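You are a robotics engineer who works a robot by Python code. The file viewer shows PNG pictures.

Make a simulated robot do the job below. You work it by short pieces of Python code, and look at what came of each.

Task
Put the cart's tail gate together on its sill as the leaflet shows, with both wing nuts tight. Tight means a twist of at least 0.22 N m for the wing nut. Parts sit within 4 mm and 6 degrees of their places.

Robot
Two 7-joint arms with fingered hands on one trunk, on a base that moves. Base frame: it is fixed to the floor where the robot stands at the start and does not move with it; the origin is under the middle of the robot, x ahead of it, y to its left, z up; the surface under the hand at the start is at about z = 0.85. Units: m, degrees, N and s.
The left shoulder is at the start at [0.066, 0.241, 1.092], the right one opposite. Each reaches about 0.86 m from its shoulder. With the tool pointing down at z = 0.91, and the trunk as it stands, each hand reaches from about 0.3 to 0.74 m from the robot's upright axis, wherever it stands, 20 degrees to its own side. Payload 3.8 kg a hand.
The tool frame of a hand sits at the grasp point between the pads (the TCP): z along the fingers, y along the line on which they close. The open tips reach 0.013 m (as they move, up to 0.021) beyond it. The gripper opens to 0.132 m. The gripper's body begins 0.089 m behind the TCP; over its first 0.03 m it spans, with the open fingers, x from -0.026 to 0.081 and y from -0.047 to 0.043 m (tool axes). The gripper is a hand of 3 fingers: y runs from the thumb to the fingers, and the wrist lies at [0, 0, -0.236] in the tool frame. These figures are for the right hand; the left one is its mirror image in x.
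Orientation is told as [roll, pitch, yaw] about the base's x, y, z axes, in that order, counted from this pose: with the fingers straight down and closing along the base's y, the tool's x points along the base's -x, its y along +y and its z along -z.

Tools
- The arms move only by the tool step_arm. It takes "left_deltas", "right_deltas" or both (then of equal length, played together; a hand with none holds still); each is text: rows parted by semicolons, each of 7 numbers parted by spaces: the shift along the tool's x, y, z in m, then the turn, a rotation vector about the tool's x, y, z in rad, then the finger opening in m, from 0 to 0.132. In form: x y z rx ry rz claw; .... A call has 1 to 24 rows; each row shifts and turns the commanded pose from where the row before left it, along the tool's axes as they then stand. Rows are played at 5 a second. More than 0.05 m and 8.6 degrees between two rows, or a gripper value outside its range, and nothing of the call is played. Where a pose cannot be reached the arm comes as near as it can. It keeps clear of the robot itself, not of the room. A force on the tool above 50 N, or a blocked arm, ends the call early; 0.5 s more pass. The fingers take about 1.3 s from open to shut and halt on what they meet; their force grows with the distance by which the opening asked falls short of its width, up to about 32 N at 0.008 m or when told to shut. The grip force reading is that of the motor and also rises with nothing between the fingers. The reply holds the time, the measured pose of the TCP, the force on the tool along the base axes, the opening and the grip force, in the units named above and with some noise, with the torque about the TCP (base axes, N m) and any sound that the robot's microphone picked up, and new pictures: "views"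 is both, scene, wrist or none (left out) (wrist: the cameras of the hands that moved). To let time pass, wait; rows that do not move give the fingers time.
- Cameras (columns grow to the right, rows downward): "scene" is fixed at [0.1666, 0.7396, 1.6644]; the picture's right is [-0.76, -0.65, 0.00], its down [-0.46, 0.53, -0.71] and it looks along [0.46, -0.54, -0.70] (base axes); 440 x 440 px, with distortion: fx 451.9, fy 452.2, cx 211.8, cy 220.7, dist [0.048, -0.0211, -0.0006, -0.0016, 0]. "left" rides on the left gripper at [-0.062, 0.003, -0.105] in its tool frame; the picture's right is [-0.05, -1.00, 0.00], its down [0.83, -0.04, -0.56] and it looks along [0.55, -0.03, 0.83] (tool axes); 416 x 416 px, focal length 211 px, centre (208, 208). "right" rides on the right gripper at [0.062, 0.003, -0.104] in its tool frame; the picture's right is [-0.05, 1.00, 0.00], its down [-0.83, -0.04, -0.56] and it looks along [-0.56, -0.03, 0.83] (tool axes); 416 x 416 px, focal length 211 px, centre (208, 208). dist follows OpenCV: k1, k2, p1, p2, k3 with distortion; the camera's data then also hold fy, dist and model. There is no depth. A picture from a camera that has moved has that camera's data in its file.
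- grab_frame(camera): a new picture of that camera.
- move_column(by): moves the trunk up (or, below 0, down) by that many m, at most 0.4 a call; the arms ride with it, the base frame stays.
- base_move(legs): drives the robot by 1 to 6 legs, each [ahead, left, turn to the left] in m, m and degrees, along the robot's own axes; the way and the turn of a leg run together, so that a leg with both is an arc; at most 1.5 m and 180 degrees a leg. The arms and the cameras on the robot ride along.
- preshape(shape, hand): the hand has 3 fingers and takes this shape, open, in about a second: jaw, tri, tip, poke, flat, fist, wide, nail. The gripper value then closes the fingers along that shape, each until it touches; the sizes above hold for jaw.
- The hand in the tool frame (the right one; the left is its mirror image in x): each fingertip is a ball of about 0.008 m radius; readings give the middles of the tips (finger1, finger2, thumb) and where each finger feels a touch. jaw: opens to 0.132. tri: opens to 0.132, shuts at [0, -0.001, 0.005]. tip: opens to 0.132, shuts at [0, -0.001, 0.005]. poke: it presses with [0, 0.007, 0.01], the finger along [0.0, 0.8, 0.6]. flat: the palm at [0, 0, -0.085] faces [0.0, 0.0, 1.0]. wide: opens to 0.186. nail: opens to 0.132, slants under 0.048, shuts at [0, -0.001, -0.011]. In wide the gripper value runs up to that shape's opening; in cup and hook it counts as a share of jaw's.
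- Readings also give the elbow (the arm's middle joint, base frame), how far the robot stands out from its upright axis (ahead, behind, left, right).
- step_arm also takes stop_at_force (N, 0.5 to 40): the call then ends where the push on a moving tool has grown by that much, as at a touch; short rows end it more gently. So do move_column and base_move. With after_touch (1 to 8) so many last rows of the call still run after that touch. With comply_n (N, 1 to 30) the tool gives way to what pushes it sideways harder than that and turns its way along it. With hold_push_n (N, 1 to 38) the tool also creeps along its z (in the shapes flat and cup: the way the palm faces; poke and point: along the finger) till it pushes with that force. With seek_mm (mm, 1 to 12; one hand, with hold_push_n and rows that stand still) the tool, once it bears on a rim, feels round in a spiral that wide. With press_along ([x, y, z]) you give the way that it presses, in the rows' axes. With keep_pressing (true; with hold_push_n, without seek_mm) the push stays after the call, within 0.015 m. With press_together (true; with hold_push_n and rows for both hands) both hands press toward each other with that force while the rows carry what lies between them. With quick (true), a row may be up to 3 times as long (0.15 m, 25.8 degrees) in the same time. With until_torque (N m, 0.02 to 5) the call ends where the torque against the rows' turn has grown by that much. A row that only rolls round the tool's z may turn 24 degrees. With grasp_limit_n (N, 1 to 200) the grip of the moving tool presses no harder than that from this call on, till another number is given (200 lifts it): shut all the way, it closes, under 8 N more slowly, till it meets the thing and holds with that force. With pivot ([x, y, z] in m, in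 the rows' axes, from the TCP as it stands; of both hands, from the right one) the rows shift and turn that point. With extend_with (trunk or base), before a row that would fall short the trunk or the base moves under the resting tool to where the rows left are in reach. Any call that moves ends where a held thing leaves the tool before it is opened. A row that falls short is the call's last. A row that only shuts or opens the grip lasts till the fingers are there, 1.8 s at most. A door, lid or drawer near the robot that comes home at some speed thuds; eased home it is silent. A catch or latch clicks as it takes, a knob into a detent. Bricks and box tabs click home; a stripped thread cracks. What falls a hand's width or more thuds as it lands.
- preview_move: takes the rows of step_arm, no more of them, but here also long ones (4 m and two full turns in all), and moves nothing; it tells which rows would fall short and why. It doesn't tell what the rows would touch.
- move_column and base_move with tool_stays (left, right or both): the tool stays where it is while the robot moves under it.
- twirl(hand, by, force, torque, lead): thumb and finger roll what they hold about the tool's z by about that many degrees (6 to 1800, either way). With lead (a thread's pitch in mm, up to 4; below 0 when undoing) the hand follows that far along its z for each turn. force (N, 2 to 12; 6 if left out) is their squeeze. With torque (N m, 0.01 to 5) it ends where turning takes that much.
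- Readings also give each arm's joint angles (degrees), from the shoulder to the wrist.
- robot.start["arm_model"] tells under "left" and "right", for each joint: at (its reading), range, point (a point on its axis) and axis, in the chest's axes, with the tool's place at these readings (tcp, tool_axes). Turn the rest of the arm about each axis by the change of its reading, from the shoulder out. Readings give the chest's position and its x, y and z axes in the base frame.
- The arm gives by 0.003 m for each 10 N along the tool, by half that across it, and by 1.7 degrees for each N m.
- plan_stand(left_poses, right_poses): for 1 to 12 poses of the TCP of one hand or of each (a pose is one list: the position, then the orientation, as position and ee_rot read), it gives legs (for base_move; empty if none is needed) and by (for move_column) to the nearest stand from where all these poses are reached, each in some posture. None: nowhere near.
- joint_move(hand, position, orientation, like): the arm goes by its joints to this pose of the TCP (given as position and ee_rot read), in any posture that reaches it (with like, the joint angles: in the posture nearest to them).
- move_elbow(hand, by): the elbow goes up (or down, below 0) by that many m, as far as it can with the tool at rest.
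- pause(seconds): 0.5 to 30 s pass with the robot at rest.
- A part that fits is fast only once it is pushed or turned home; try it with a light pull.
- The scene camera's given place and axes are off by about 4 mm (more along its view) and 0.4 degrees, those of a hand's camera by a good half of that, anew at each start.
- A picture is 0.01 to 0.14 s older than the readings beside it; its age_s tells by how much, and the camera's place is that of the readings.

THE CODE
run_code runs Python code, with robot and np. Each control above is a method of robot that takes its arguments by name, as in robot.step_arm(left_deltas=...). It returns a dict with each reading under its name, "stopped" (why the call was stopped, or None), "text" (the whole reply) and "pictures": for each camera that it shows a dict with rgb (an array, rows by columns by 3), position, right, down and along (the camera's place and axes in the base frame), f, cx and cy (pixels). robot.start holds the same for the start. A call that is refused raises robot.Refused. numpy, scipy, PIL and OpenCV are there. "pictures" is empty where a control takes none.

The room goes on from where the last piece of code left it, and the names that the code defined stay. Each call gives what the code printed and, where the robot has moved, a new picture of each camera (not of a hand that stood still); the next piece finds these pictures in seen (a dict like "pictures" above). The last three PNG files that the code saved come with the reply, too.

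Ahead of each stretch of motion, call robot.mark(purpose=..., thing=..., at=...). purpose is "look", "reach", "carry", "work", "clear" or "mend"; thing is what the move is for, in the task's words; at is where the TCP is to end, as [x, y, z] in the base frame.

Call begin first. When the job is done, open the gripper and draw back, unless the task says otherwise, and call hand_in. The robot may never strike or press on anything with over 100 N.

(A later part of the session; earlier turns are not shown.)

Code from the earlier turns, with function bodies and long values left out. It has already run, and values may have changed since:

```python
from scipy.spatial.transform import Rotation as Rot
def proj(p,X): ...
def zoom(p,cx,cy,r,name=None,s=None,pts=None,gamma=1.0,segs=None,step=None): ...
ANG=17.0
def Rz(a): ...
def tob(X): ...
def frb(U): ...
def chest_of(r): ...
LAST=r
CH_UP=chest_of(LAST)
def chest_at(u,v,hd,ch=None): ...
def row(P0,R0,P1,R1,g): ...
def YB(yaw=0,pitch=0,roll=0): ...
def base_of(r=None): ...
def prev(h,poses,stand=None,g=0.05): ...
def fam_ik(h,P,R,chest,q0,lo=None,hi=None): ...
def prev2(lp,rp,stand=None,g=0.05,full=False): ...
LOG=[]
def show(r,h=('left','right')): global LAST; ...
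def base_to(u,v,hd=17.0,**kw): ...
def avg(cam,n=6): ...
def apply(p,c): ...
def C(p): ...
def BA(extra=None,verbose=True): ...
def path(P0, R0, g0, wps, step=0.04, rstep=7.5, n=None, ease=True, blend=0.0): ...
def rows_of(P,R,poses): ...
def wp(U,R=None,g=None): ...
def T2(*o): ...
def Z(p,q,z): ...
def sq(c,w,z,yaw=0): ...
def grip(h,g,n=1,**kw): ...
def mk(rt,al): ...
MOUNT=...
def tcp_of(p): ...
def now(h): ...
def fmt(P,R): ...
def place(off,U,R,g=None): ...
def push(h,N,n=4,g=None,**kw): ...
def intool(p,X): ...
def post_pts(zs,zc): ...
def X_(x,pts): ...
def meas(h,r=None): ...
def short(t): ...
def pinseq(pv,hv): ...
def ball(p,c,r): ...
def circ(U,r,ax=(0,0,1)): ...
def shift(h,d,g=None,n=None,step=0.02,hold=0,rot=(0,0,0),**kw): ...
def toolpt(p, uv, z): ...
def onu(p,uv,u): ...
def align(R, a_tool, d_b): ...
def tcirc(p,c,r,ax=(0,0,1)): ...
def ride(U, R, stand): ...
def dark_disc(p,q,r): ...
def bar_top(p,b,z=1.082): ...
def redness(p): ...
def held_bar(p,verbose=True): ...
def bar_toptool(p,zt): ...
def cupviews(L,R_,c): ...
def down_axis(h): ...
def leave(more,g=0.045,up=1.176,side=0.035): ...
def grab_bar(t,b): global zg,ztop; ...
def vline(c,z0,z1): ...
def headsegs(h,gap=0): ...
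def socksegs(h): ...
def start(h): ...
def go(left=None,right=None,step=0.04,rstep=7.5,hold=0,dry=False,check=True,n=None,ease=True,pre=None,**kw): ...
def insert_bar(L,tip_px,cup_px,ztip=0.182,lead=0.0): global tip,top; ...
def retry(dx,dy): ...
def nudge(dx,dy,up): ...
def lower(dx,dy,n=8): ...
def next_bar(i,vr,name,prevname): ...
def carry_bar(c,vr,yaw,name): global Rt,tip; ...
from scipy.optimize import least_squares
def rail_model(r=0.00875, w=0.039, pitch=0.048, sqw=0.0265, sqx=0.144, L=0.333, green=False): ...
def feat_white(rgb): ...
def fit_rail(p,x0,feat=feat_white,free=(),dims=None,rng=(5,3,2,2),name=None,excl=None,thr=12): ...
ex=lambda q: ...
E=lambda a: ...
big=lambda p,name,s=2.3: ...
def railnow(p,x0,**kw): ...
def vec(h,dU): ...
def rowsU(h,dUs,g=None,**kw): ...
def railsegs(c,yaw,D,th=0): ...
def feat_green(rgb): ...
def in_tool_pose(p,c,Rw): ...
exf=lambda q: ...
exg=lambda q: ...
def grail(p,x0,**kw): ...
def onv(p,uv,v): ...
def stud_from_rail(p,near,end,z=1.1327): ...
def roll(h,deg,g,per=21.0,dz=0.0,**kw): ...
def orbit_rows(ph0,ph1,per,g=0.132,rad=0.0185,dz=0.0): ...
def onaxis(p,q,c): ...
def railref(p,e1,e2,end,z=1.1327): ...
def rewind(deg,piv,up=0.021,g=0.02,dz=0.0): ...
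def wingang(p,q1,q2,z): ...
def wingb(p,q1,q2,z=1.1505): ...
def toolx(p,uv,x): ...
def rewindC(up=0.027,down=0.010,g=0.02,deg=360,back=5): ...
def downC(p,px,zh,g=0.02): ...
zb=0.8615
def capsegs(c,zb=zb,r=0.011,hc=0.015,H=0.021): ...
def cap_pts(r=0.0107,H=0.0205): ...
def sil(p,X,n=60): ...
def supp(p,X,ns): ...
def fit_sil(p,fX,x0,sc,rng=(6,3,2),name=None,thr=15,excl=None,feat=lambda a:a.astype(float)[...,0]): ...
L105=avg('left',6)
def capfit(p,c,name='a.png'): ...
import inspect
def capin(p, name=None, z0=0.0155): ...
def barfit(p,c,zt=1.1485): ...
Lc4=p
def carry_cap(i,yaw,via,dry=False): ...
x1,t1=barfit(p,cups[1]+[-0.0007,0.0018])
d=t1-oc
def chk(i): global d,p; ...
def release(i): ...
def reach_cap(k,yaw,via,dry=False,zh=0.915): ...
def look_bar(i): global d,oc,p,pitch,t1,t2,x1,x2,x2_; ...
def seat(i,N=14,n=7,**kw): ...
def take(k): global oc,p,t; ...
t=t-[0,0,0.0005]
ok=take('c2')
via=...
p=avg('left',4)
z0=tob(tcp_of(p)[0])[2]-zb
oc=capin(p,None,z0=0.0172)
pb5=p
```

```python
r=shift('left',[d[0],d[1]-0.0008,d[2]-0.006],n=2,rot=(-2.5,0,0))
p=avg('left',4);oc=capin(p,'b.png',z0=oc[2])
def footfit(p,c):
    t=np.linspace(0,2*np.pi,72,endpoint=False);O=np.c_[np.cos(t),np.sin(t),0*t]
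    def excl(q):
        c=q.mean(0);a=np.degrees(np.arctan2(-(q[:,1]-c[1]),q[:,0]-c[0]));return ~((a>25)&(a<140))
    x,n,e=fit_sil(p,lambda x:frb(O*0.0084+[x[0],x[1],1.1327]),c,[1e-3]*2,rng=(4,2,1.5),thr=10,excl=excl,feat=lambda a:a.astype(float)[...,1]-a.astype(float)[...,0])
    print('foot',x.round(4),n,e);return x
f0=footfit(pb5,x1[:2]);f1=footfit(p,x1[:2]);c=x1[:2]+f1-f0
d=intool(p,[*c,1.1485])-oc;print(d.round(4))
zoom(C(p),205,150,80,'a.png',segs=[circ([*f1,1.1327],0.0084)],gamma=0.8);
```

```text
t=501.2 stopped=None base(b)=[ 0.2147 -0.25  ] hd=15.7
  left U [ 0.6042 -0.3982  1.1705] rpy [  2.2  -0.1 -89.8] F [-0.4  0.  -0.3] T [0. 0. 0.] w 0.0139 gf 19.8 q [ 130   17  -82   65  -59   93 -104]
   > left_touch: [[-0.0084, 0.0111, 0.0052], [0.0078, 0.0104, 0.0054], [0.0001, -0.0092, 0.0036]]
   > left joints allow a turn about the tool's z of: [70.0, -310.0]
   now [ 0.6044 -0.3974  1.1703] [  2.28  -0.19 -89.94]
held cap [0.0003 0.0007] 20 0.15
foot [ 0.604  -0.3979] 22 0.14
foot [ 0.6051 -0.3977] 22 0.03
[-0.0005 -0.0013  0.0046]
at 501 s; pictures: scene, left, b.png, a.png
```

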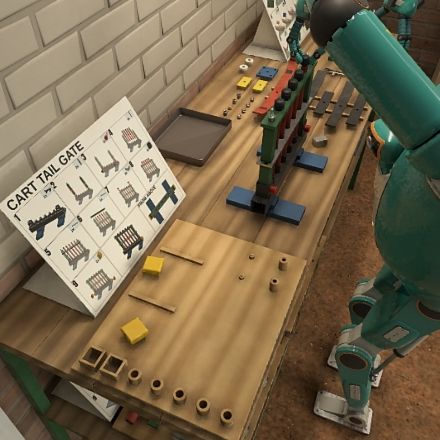

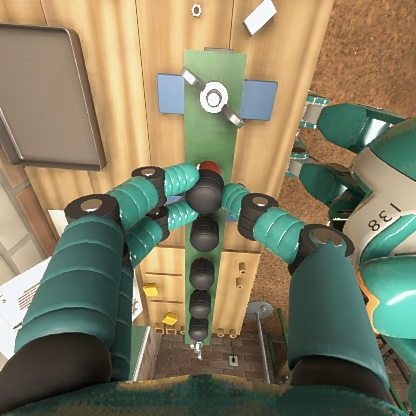

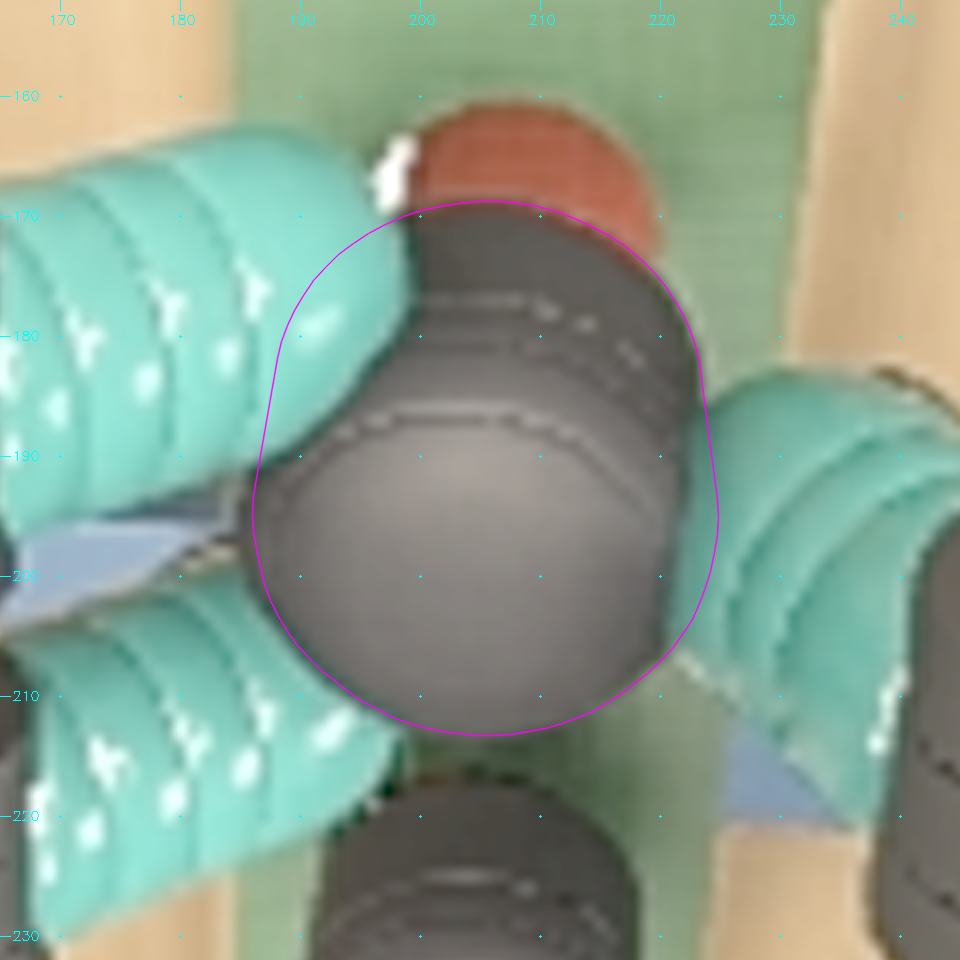

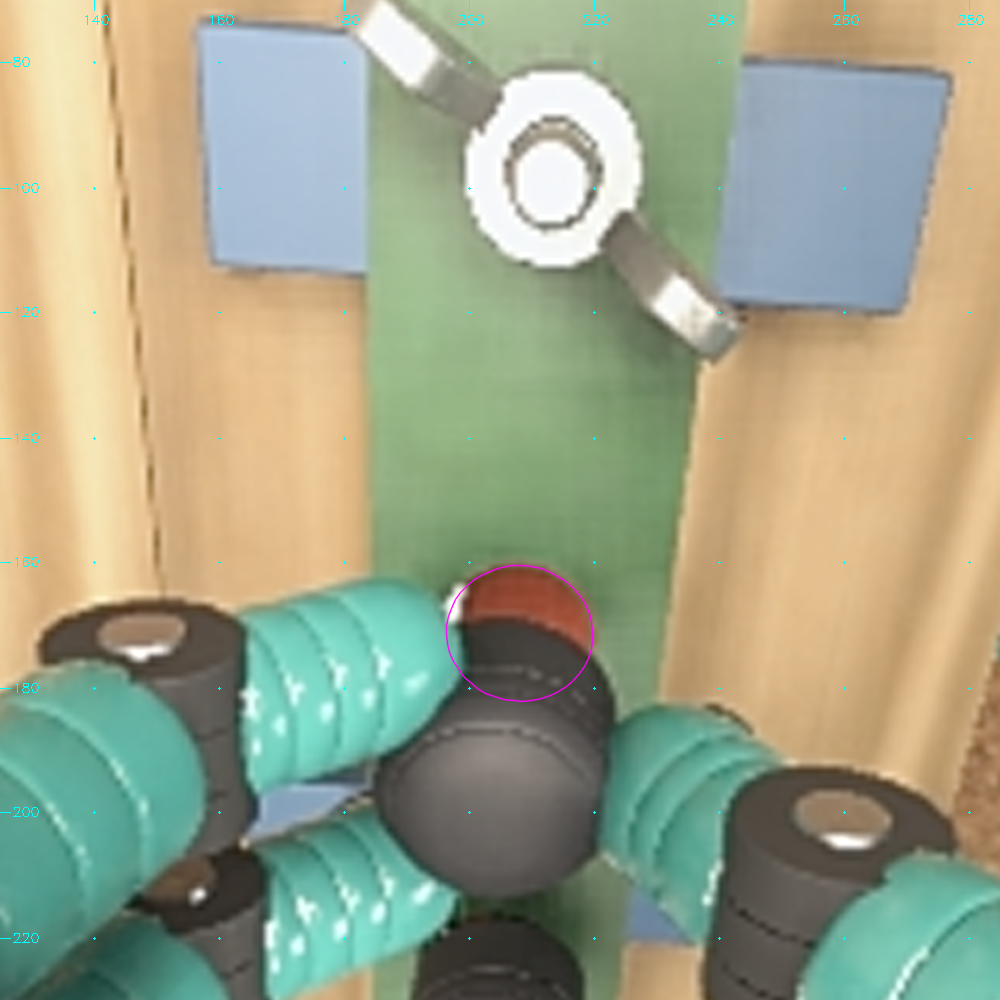

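```python
ax=tcp_of(p)[1].T@np.array([0,0,-1.]);d=d-ax*d[2]/ax[2];print(d)
r=seat(4,N=13,press_along=[float(a) for a in ax])
p=avg('left',4);zoom(p,205,150,80,'a.png',gamma=0.8);
```

```text
[-0.0005 -0.0011  0.    ]
t=502.7 stopped=None base(b)=[ 0.2147 -0.25  ] hd=15.7
  left U [ 0.6016 -0.3984  1.1527] rpy [  2.3  -0.3 -89.8] F [ 0.3 -0.3 13.6] T [ 0.02 -0.04  0.01] w 0.0142 gf 19.9 q [ 128   17  -83   67  -60   90 -102]
   > left_mean force: [0.07, 0.28, 6.53]
   > left_touch: [[-0.0083, 0.01, 0.0036], [0.0076, 0.0103, 0.0036], [0.0007, -0.0086, 0.0019]]
   > right_mean force: [-0.07, 0.04, 0.07]
   > left joints allow a turn about the tool's z of: [70.0, -310.0]
   > heard: snap
   now [ 0.6018 -0.3996  1.1519] [  2.38  -0.42 -89.8 ]
at 503 s; pictures: scene, left, a.png
```

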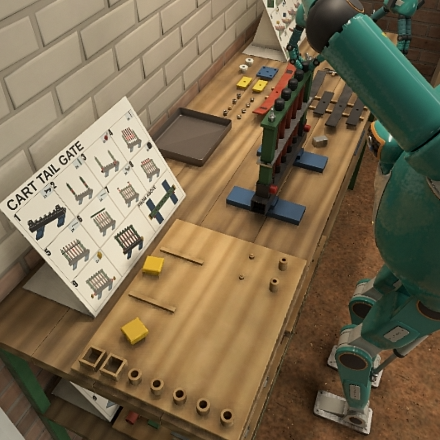

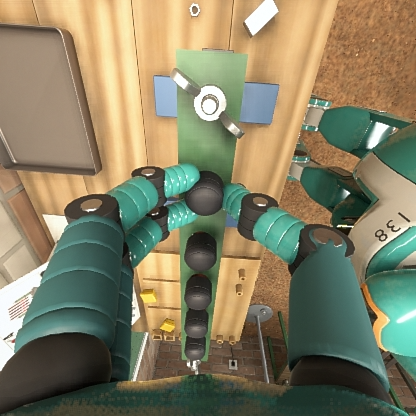

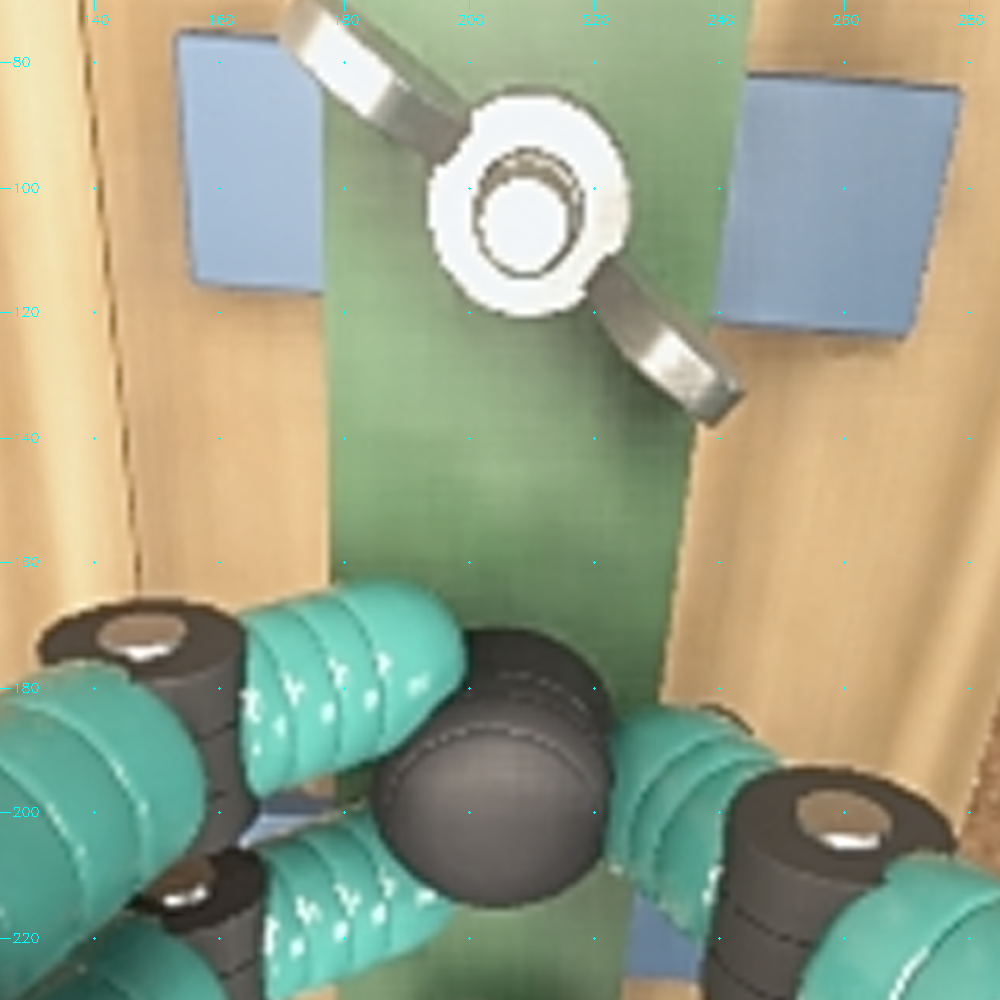

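```python
r=release(4)
S9=avg('scene',8);zoom(S9,145,297,55,'a.png',gamma=0.9)
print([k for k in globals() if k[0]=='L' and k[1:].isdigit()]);print(len(LOG),type(LOG[0]))
zoom(L105,190,260,45,'b.png');zoom(L105,243,340,30,'c.png');
```

```text
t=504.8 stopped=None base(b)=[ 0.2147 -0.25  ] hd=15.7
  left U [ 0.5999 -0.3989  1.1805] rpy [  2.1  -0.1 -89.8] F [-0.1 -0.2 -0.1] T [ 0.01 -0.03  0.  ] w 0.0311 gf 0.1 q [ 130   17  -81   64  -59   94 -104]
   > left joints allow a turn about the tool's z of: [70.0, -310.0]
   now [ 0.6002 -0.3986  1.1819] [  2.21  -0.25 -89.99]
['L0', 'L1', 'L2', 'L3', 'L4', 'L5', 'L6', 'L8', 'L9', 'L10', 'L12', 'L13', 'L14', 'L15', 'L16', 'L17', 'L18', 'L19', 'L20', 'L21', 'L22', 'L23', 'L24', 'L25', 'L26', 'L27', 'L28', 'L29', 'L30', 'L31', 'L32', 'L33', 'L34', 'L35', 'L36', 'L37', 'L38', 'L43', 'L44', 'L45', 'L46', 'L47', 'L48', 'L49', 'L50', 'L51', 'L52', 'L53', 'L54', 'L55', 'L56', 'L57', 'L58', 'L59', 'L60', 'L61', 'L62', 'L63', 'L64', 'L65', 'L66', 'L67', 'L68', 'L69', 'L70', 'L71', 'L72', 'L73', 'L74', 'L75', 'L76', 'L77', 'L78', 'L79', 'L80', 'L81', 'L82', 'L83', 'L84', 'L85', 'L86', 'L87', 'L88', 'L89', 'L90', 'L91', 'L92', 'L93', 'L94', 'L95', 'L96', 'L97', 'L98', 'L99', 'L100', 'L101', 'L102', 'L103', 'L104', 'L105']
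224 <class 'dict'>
at 505 s; pictures: scene, right, left, a.png, b.png, c.png
```

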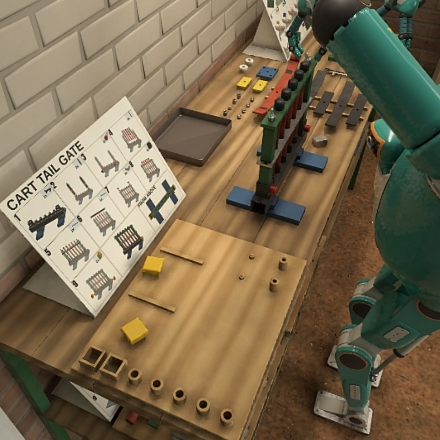

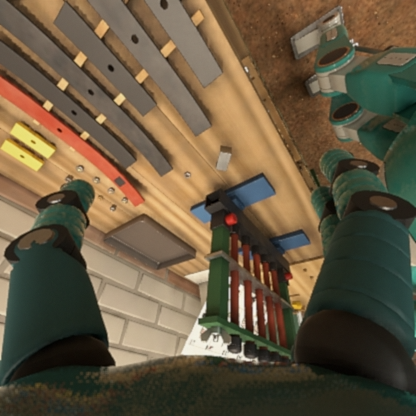

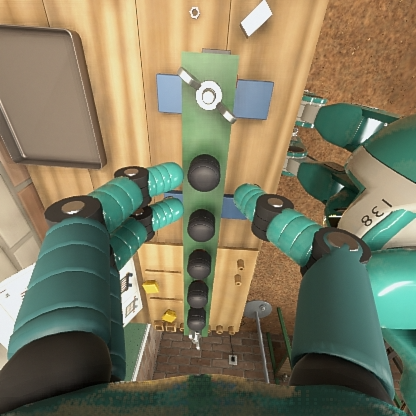

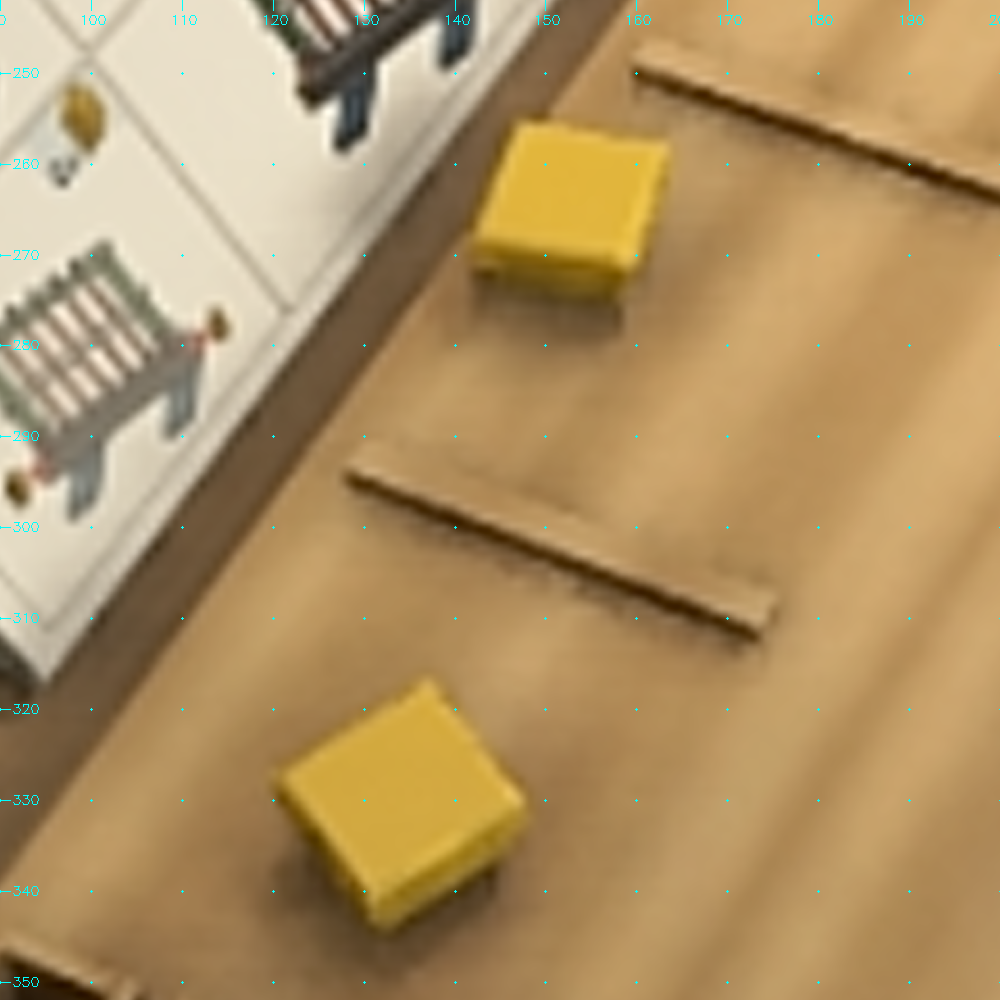

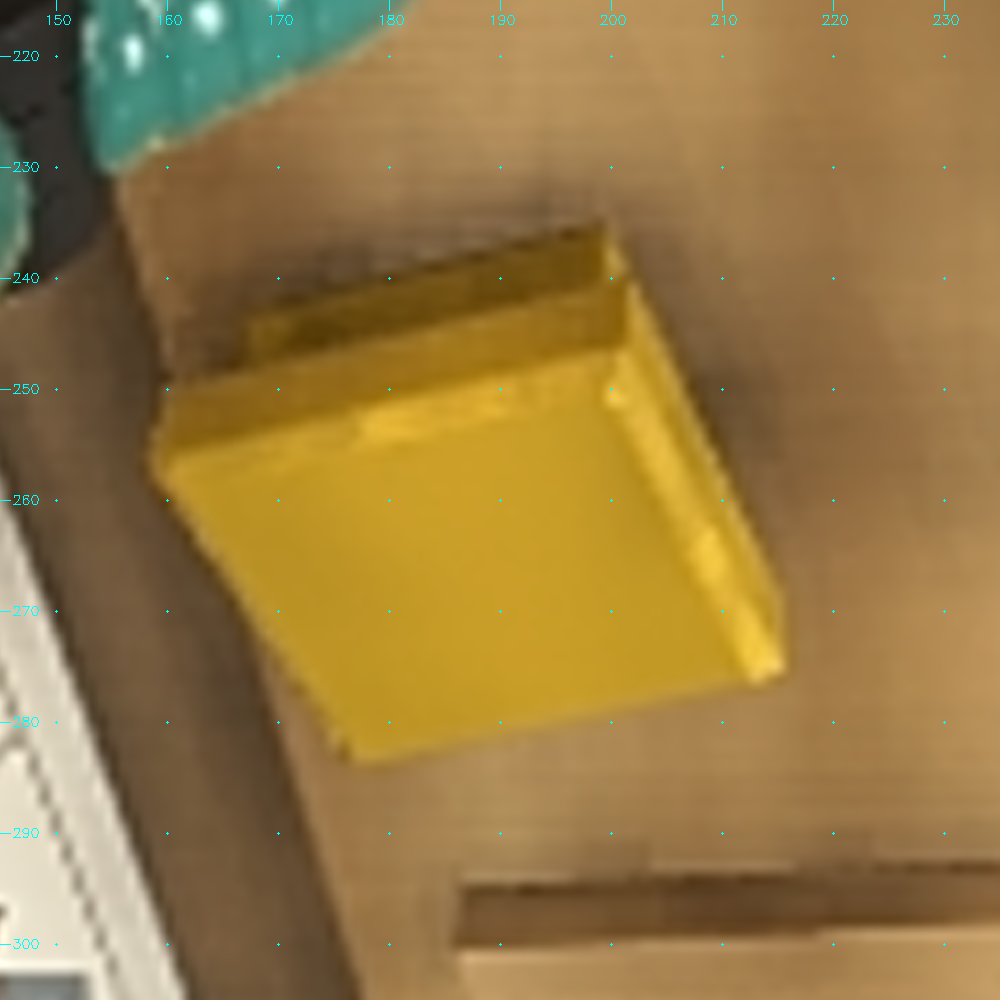

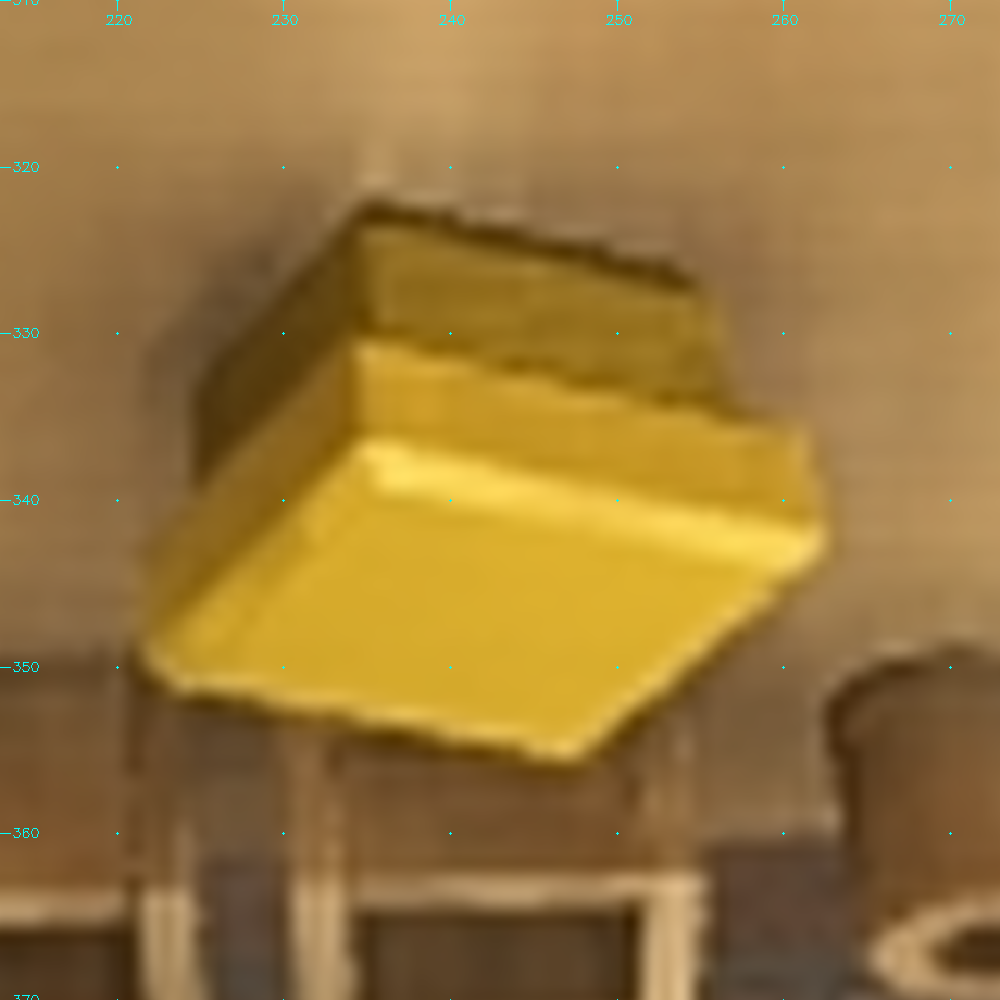

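```python
def corner(c,k,half,h):
    a=np.radians(c[2]+45+90*k);return [c[0]+half*2**.5*np.cos(a),c[1]+half*2**.5*np.sin(a),zb+h]
# k: 0 (+u,+v) 1 (-u,+v) 2 (-u,-v) 3 (+u,-v)
o1=[('b',3,(167.2,243.4)),('b',2,(199.5,235.2)),('f0',3,(160.3,250.3)),('f0',2,(201.6,240.0)),('f0',1,(215.2,268.5)),('f1',3,(158.5,256.5)),('f1',2,(201.3,246.0)),('f1',1,(215.7,274.5)),('t',3,(161.3,259.2)),('t',2,(199.5,250.3)),('t',1,(213,276.5)),('t',0,(177.5,284.2))]
o2=[('b',3,(234.8,322.0)),('b',2,(254.5,326.7)),('b',0,(224.8,333)),('f0',3,(234.5,330.2)),('f0',2,(261,336)),('f0',0,(221.7,343)),('f1',3,(234.7,336.2)),('f1',2,(262.7,342.2)),('f1',0,(221.5,349.5)),('t',3,(235.7,339.2)),('t',2,(260,344.5)),('t',1,(247.2,355.8)),('t',0,(223.7,351.3))]
def res(x):
    g={'b':(x[6],0),'f0':(x[7],x[9]),'f1':(x[7],x[10]),'t':(x[8],x[11])};o=[]
    for c,ob in ((x[0:3],o1),(x[3:6],o2)):
        for n,k,q in ob: o+=list(proj(C(L105),frb(np.array([corner(c,k,*g[n])])))[0]-q)
    return np.array(o)
f=least_squares(res,[0.765,0.119,13,0.713,0.285,-30,0.017,0.02,0.018,0.012,0.02,0.022],x_scale=[1e-3,1e-3,1,1e-3,1e-3,1]+[1e-3]*6)
print(f.x.round(4),np.sqrt(np.mean(f.fun**2)))
def plugsegs(c,x=f.x):
    return [frb(np.array([corner(c,k,hf,h) for k in range(5)])) for hf,h in ((x[6],0),(x[7],x[9]),(x[7],x[10]),(x[8],x[11]))]
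zoom(C(Lc4),100,95,75,'a.png',segs=plugsegs(f.x[:3]));zoom(C(S9) if 'cam' in S9 else S9,145,297,55,'b.png',segs=plugsegs(f.x[:3])+plugsegs(f.x[3:6]));
print(set(l.get('left_shape') for l in LOG),set(l.get('right_shape') for l in LOG))
```

```text
[  0.7645   0.1242  13.8058   0.7153   0.2875 -27.7182   0.0161   0.0201   0.018    0.0125   0.02     0.0226] 0.2927440015500653
{'nail', 'tip', 'jaw'} {'jaw'}
at 505 s; pictures: a.png, b.png
```

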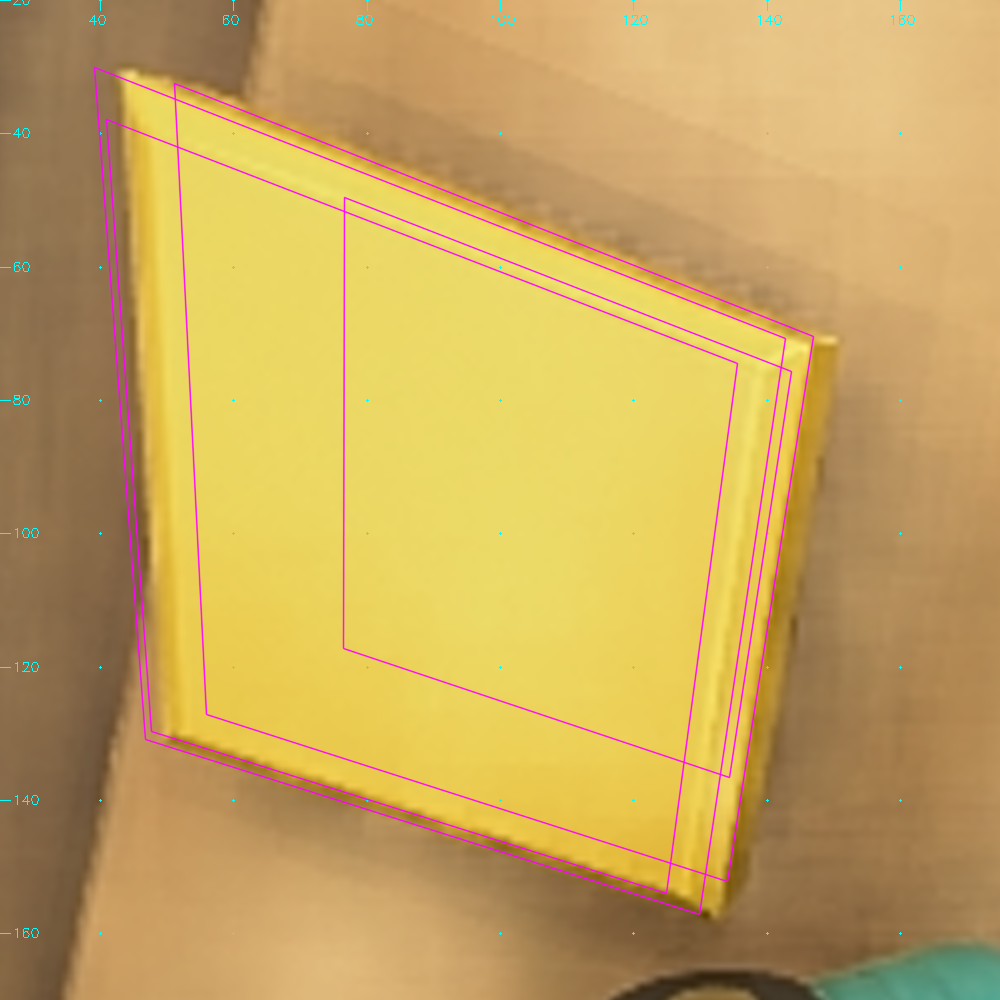

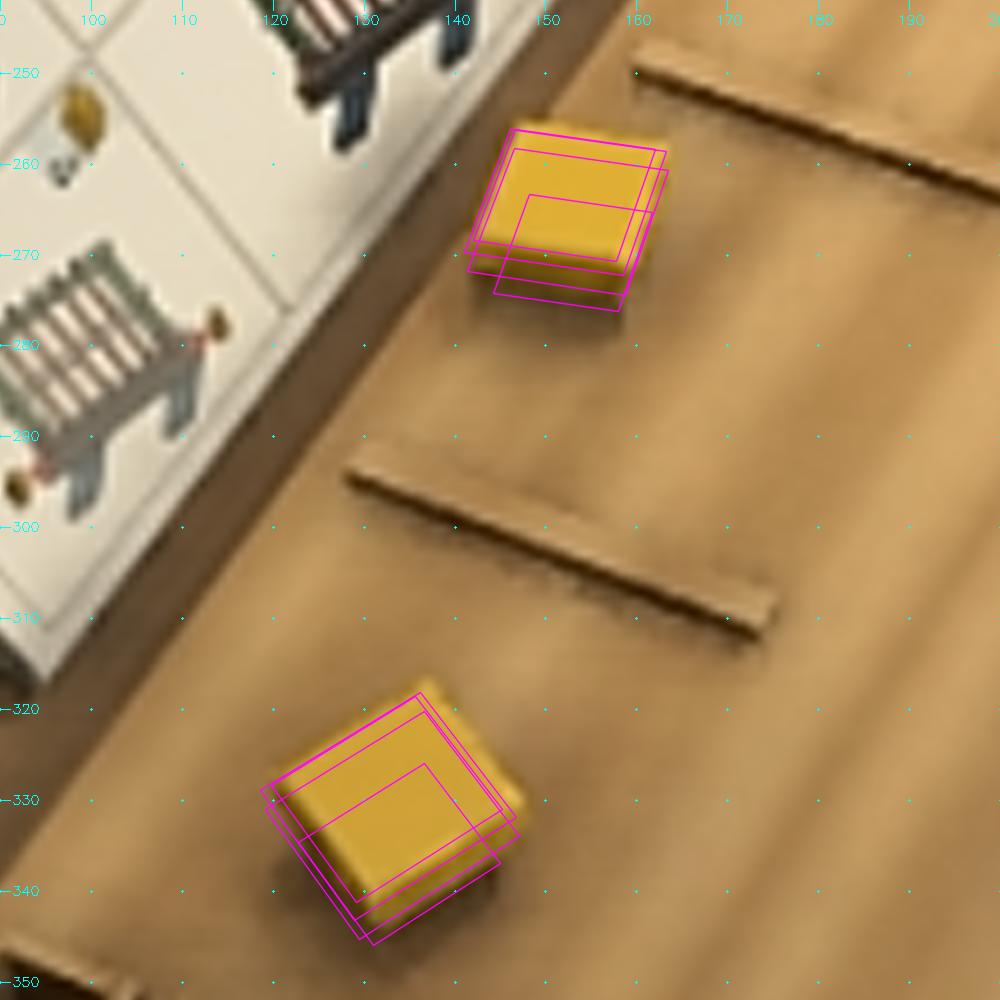

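```python
import types
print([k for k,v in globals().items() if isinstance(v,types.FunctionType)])
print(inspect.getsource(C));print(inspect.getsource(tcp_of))
print(LAST['text'])
q=avg('right',6);R9=q;zoom(q,225,185,50,'a.png',gamma=0.7);p=avg('left',6);L106=p;zoom(p,220,45,50,'b.png');
```

```text
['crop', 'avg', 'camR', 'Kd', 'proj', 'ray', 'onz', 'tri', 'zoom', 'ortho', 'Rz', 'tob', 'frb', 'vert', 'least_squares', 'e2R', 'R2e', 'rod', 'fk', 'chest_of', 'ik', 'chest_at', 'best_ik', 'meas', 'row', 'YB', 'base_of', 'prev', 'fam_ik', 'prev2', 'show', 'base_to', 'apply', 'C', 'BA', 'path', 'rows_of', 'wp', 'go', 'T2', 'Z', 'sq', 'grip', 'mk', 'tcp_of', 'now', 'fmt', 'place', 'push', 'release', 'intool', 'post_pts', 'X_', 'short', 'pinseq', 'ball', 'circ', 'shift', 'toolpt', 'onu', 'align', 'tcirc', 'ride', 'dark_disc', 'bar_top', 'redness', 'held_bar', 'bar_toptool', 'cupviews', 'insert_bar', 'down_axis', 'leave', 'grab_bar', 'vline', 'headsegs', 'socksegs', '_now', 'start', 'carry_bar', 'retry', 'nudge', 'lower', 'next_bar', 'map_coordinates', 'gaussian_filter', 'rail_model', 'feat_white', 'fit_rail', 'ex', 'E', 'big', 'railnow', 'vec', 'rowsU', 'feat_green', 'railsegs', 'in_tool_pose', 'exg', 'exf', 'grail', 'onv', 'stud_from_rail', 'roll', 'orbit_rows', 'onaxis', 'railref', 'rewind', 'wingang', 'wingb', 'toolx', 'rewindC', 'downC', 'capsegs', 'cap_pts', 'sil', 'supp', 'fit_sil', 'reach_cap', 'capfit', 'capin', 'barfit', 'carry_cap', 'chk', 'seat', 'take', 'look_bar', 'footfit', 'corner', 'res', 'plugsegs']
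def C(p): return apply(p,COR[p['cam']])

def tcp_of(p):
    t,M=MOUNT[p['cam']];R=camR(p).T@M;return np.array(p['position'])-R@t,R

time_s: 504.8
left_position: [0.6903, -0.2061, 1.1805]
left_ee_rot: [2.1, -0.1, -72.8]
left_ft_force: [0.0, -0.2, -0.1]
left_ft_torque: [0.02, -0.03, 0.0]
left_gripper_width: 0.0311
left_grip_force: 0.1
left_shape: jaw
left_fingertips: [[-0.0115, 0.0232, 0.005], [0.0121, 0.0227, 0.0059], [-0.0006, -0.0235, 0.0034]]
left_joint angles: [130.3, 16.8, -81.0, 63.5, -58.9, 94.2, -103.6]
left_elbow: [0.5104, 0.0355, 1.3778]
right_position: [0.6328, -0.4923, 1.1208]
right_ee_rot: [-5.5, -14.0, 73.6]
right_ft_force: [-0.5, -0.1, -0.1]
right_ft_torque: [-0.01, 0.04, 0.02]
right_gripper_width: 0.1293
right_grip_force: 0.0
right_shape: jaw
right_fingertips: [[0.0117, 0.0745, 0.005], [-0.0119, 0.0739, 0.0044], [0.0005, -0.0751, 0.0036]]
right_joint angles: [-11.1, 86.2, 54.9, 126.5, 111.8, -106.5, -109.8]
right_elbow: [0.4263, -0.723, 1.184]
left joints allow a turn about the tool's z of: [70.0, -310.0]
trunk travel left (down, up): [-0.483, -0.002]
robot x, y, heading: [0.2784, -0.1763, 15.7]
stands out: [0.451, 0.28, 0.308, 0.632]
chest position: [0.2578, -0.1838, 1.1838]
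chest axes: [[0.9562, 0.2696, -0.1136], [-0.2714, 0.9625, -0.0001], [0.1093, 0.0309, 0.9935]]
at 505 s; pictures: a.png, b.png
```

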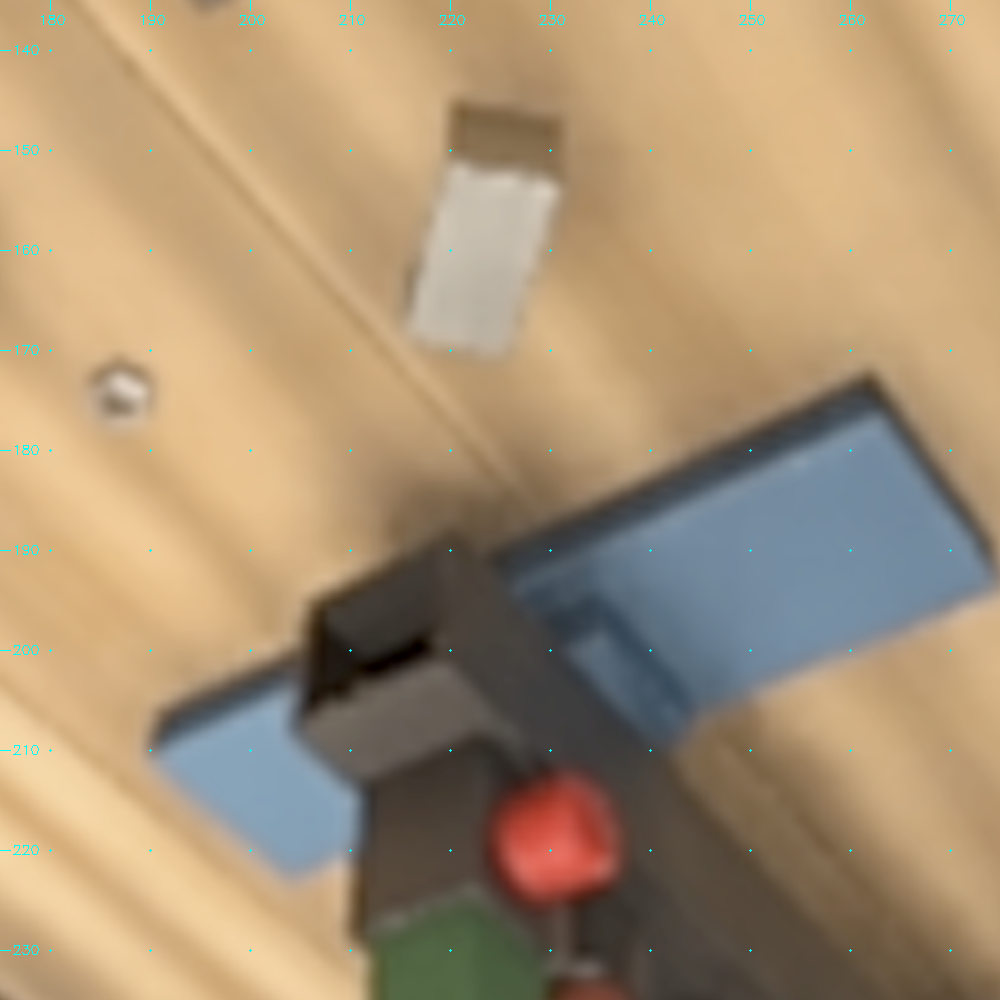

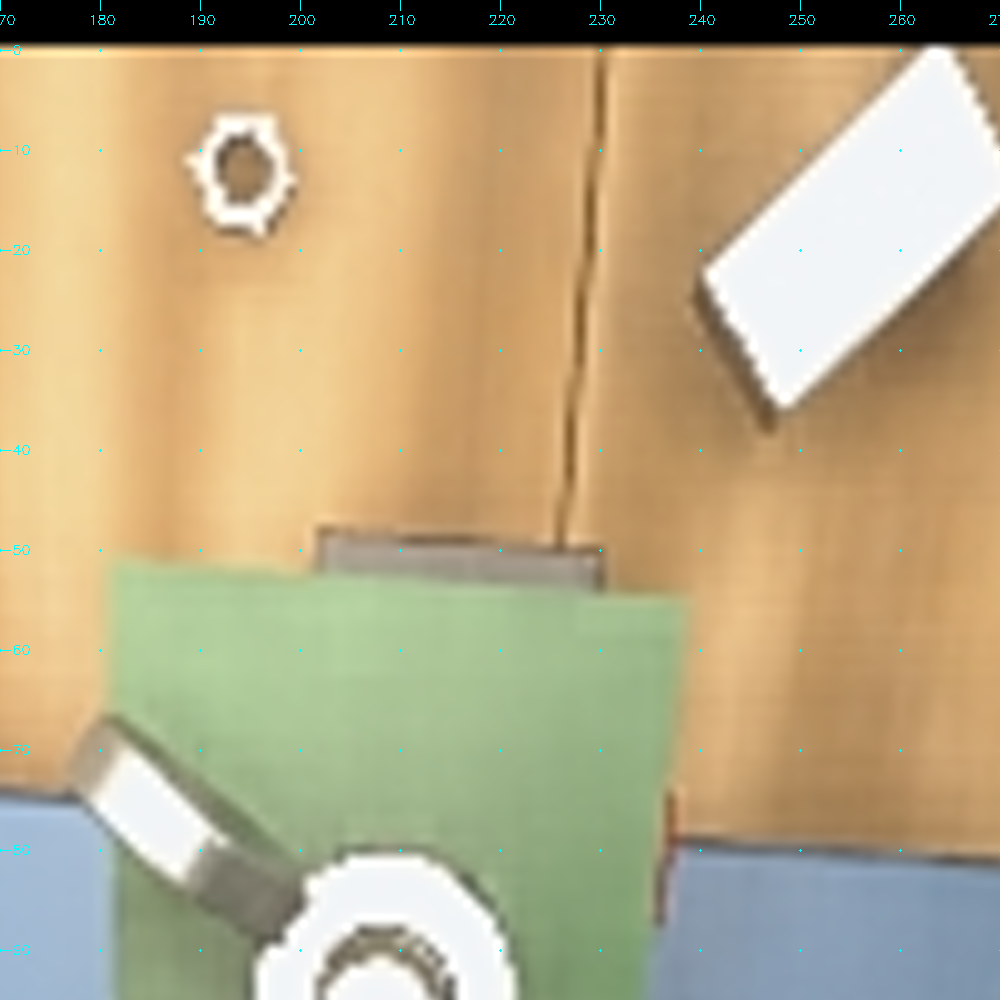

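```python
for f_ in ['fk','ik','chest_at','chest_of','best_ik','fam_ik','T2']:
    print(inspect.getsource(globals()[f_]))
print(T2(R9,(215.5,168.7),L106,(240.3,22.3)),T2(R9,(226,170.8),L106,(248.3,36.2)),T2(R9,(219.8,151),L106,(263.5,-1)))
for px in [(204.3,206),(219,200.5)]: print('mouth top',Z(R9,px,0.9236))
for px in [(205.5,195),(220.3,188.3)]: print('mouth bottom',onv(R9,px,-0.483))
```

```text
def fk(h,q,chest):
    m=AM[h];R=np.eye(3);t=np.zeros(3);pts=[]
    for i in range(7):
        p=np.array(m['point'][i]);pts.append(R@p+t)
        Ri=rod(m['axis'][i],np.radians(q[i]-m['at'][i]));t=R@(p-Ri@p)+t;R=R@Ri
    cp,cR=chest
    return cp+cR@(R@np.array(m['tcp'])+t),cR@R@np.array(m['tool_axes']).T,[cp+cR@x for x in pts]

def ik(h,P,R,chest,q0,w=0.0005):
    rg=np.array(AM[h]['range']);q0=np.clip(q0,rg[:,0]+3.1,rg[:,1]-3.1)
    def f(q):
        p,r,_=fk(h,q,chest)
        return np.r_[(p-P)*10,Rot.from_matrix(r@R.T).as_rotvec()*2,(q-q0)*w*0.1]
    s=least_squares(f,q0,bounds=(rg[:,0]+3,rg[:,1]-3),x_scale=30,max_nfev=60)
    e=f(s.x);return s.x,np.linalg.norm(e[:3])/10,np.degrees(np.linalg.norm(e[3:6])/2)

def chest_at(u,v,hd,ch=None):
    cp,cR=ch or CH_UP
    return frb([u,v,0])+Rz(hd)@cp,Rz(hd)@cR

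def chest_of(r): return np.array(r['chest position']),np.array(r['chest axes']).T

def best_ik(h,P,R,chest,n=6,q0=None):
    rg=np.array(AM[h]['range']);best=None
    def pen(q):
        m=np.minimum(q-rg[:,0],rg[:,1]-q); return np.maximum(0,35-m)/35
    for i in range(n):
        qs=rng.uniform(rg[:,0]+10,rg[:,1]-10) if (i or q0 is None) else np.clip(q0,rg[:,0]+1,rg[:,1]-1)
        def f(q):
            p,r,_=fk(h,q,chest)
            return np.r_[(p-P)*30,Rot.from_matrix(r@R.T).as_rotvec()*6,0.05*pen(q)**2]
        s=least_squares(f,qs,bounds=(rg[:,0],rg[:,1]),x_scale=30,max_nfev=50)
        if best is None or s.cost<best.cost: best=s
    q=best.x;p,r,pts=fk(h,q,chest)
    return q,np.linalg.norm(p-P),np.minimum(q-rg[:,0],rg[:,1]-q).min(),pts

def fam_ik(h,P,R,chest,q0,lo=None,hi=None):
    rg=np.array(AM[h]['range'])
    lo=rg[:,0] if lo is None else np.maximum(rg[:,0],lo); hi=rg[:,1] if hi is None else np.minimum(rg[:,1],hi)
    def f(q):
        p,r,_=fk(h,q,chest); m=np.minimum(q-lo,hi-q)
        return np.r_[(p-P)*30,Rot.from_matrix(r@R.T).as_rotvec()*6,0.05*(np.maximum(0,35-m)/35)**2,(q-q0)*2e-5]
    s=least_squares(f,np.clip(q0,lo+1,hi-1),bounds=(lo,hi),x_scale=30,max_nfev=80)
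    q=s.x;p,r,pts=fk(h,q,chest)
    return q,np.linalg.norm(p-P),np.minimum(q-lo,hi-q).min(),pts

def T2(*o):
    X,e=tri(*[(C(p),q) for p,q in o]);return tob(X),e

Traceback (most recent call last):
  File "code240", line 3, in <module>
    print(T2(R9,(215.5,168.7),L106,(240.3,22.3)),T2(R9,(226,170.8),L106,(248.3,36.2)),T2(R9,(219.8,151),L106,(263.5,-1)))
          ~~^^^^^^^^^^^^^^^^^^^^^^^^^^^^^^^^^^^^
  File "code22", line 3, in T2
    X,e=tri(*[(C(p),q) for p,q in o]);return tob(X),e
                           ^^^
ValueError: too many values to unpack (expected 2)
at 505 s; pictures: none, as the robot has not moved
```

```python
for a,b in [((215.5,168.7),(240.3,22.3)),((226,170.8),(248.3,36.2)),((219.8,151),(263.5,-1))]: print(T2((R9,a),(L106,b)))
for px in [(204.3,206),(219,200.5)]: print('mouth top',Z(R9,px,0.9236))
for px in [(205.5,195),(220.3,188.3)]: print('mouth bottom',onv(R9,px,-0.483))
print(CH_UP,chest_of(LAST),chest_at(0.2147,-0.25,15.7))
TH=20
def Rpick(h,yaw,th=TH):
    # tool orientation whose plug axis points down; yaw as for an upright tool
    s=1 if h=='left' else -1
    return YB(yaw)@Rot.from_euler('y',s*th,degrees=True).as_matrix()
def axis_t(h,th=TH): s=1 if h=='left' else -1;return np.array([-s*np.sin(np.radians(th)),0,np.cos(np.radians(th))])
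def Rins(h,end,th=TH):
    # camera side up; plug axis along -v (left end) or +v (right end)
    s=1 if h=='left' else -1;z=np.array([0,-1.,0]) if end=='L' else np.array([0,1.,0]);x=np.array([0,0,-1.*s]);y=np.cross(z,x)
    return Rz(ANG-0.3)@np.c_[x,y,z]@Rot.from_euler('y',s*th,degrees=True).as_matrix()
for h in('left','right'):
    print(h,tob(Rpick(h,-90 if h=='left' else 90)@axis_t(h)),tob(Rins(h,'L')@axis_t(h)),tob(Rins(h,'R')[:,2]),tob(Rins(h,'R')@MOUNT[h][0]))
```

```text
(array([ 0.5713, -0.5194,  0.8753]), [array([0.7, 0. ]), array([-0.7, -0.8])])
(array([ 0.5571, -0.504 ,  0.8758]), [array([0.6, 0. ]), array([-0.6, -0.7])])
(array([ 0.5422, -0.546 ,  0.873 ]), [array([0.8, 0. ]), array([-0.7, -1. ])])
mouth top [ 0.6218 -0.4861  0.9236]
mouth top [ 0.5877 -0.4831  0.9236]
mouth bottom [ 0.6252 -0.483   0.8877]
mouth bottom [ 0.5864 -0.483   0.8897]
(array([-0.0154,  0.0004,  1.1825]), array([[ 0.9911,  0.0001,  0.1327],
       [-0.0001,  1.    ,  0.0001],
       [-0.1327, -0.0001,  0.9911]])) (array([ 0.2578, -0.1838,  1.1838]), array([[ 0.9562, -0.2714,  0.1093],
       [ 0.2696,  0.9625,  0.0309],
       [-0.1136, -0.0001,  0.9935]])) (array([ 0.2635, -0.1801,  1.1825]), array([[ 0.9542, -0.2705,  0.1277],
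       [ 0.2681,  0.9627,  0.036 ],
       [-0.1327, -0.0001,  0.9911]]))
left [-0. -0. -1.] [-0.0052 -1.      0.    ] [ 0.0049  0.9397 -0.342 ] [-0.0031 -0.0771  0.0945]
right [-0. -0. -1.] [-0.0052 -1.      0.    ] [ 0.0049  0.9397 -0.342 ] [ 0.0028 -0.0762  0.0941]
at 505 s; pictures: none, as the robot has not moved
```

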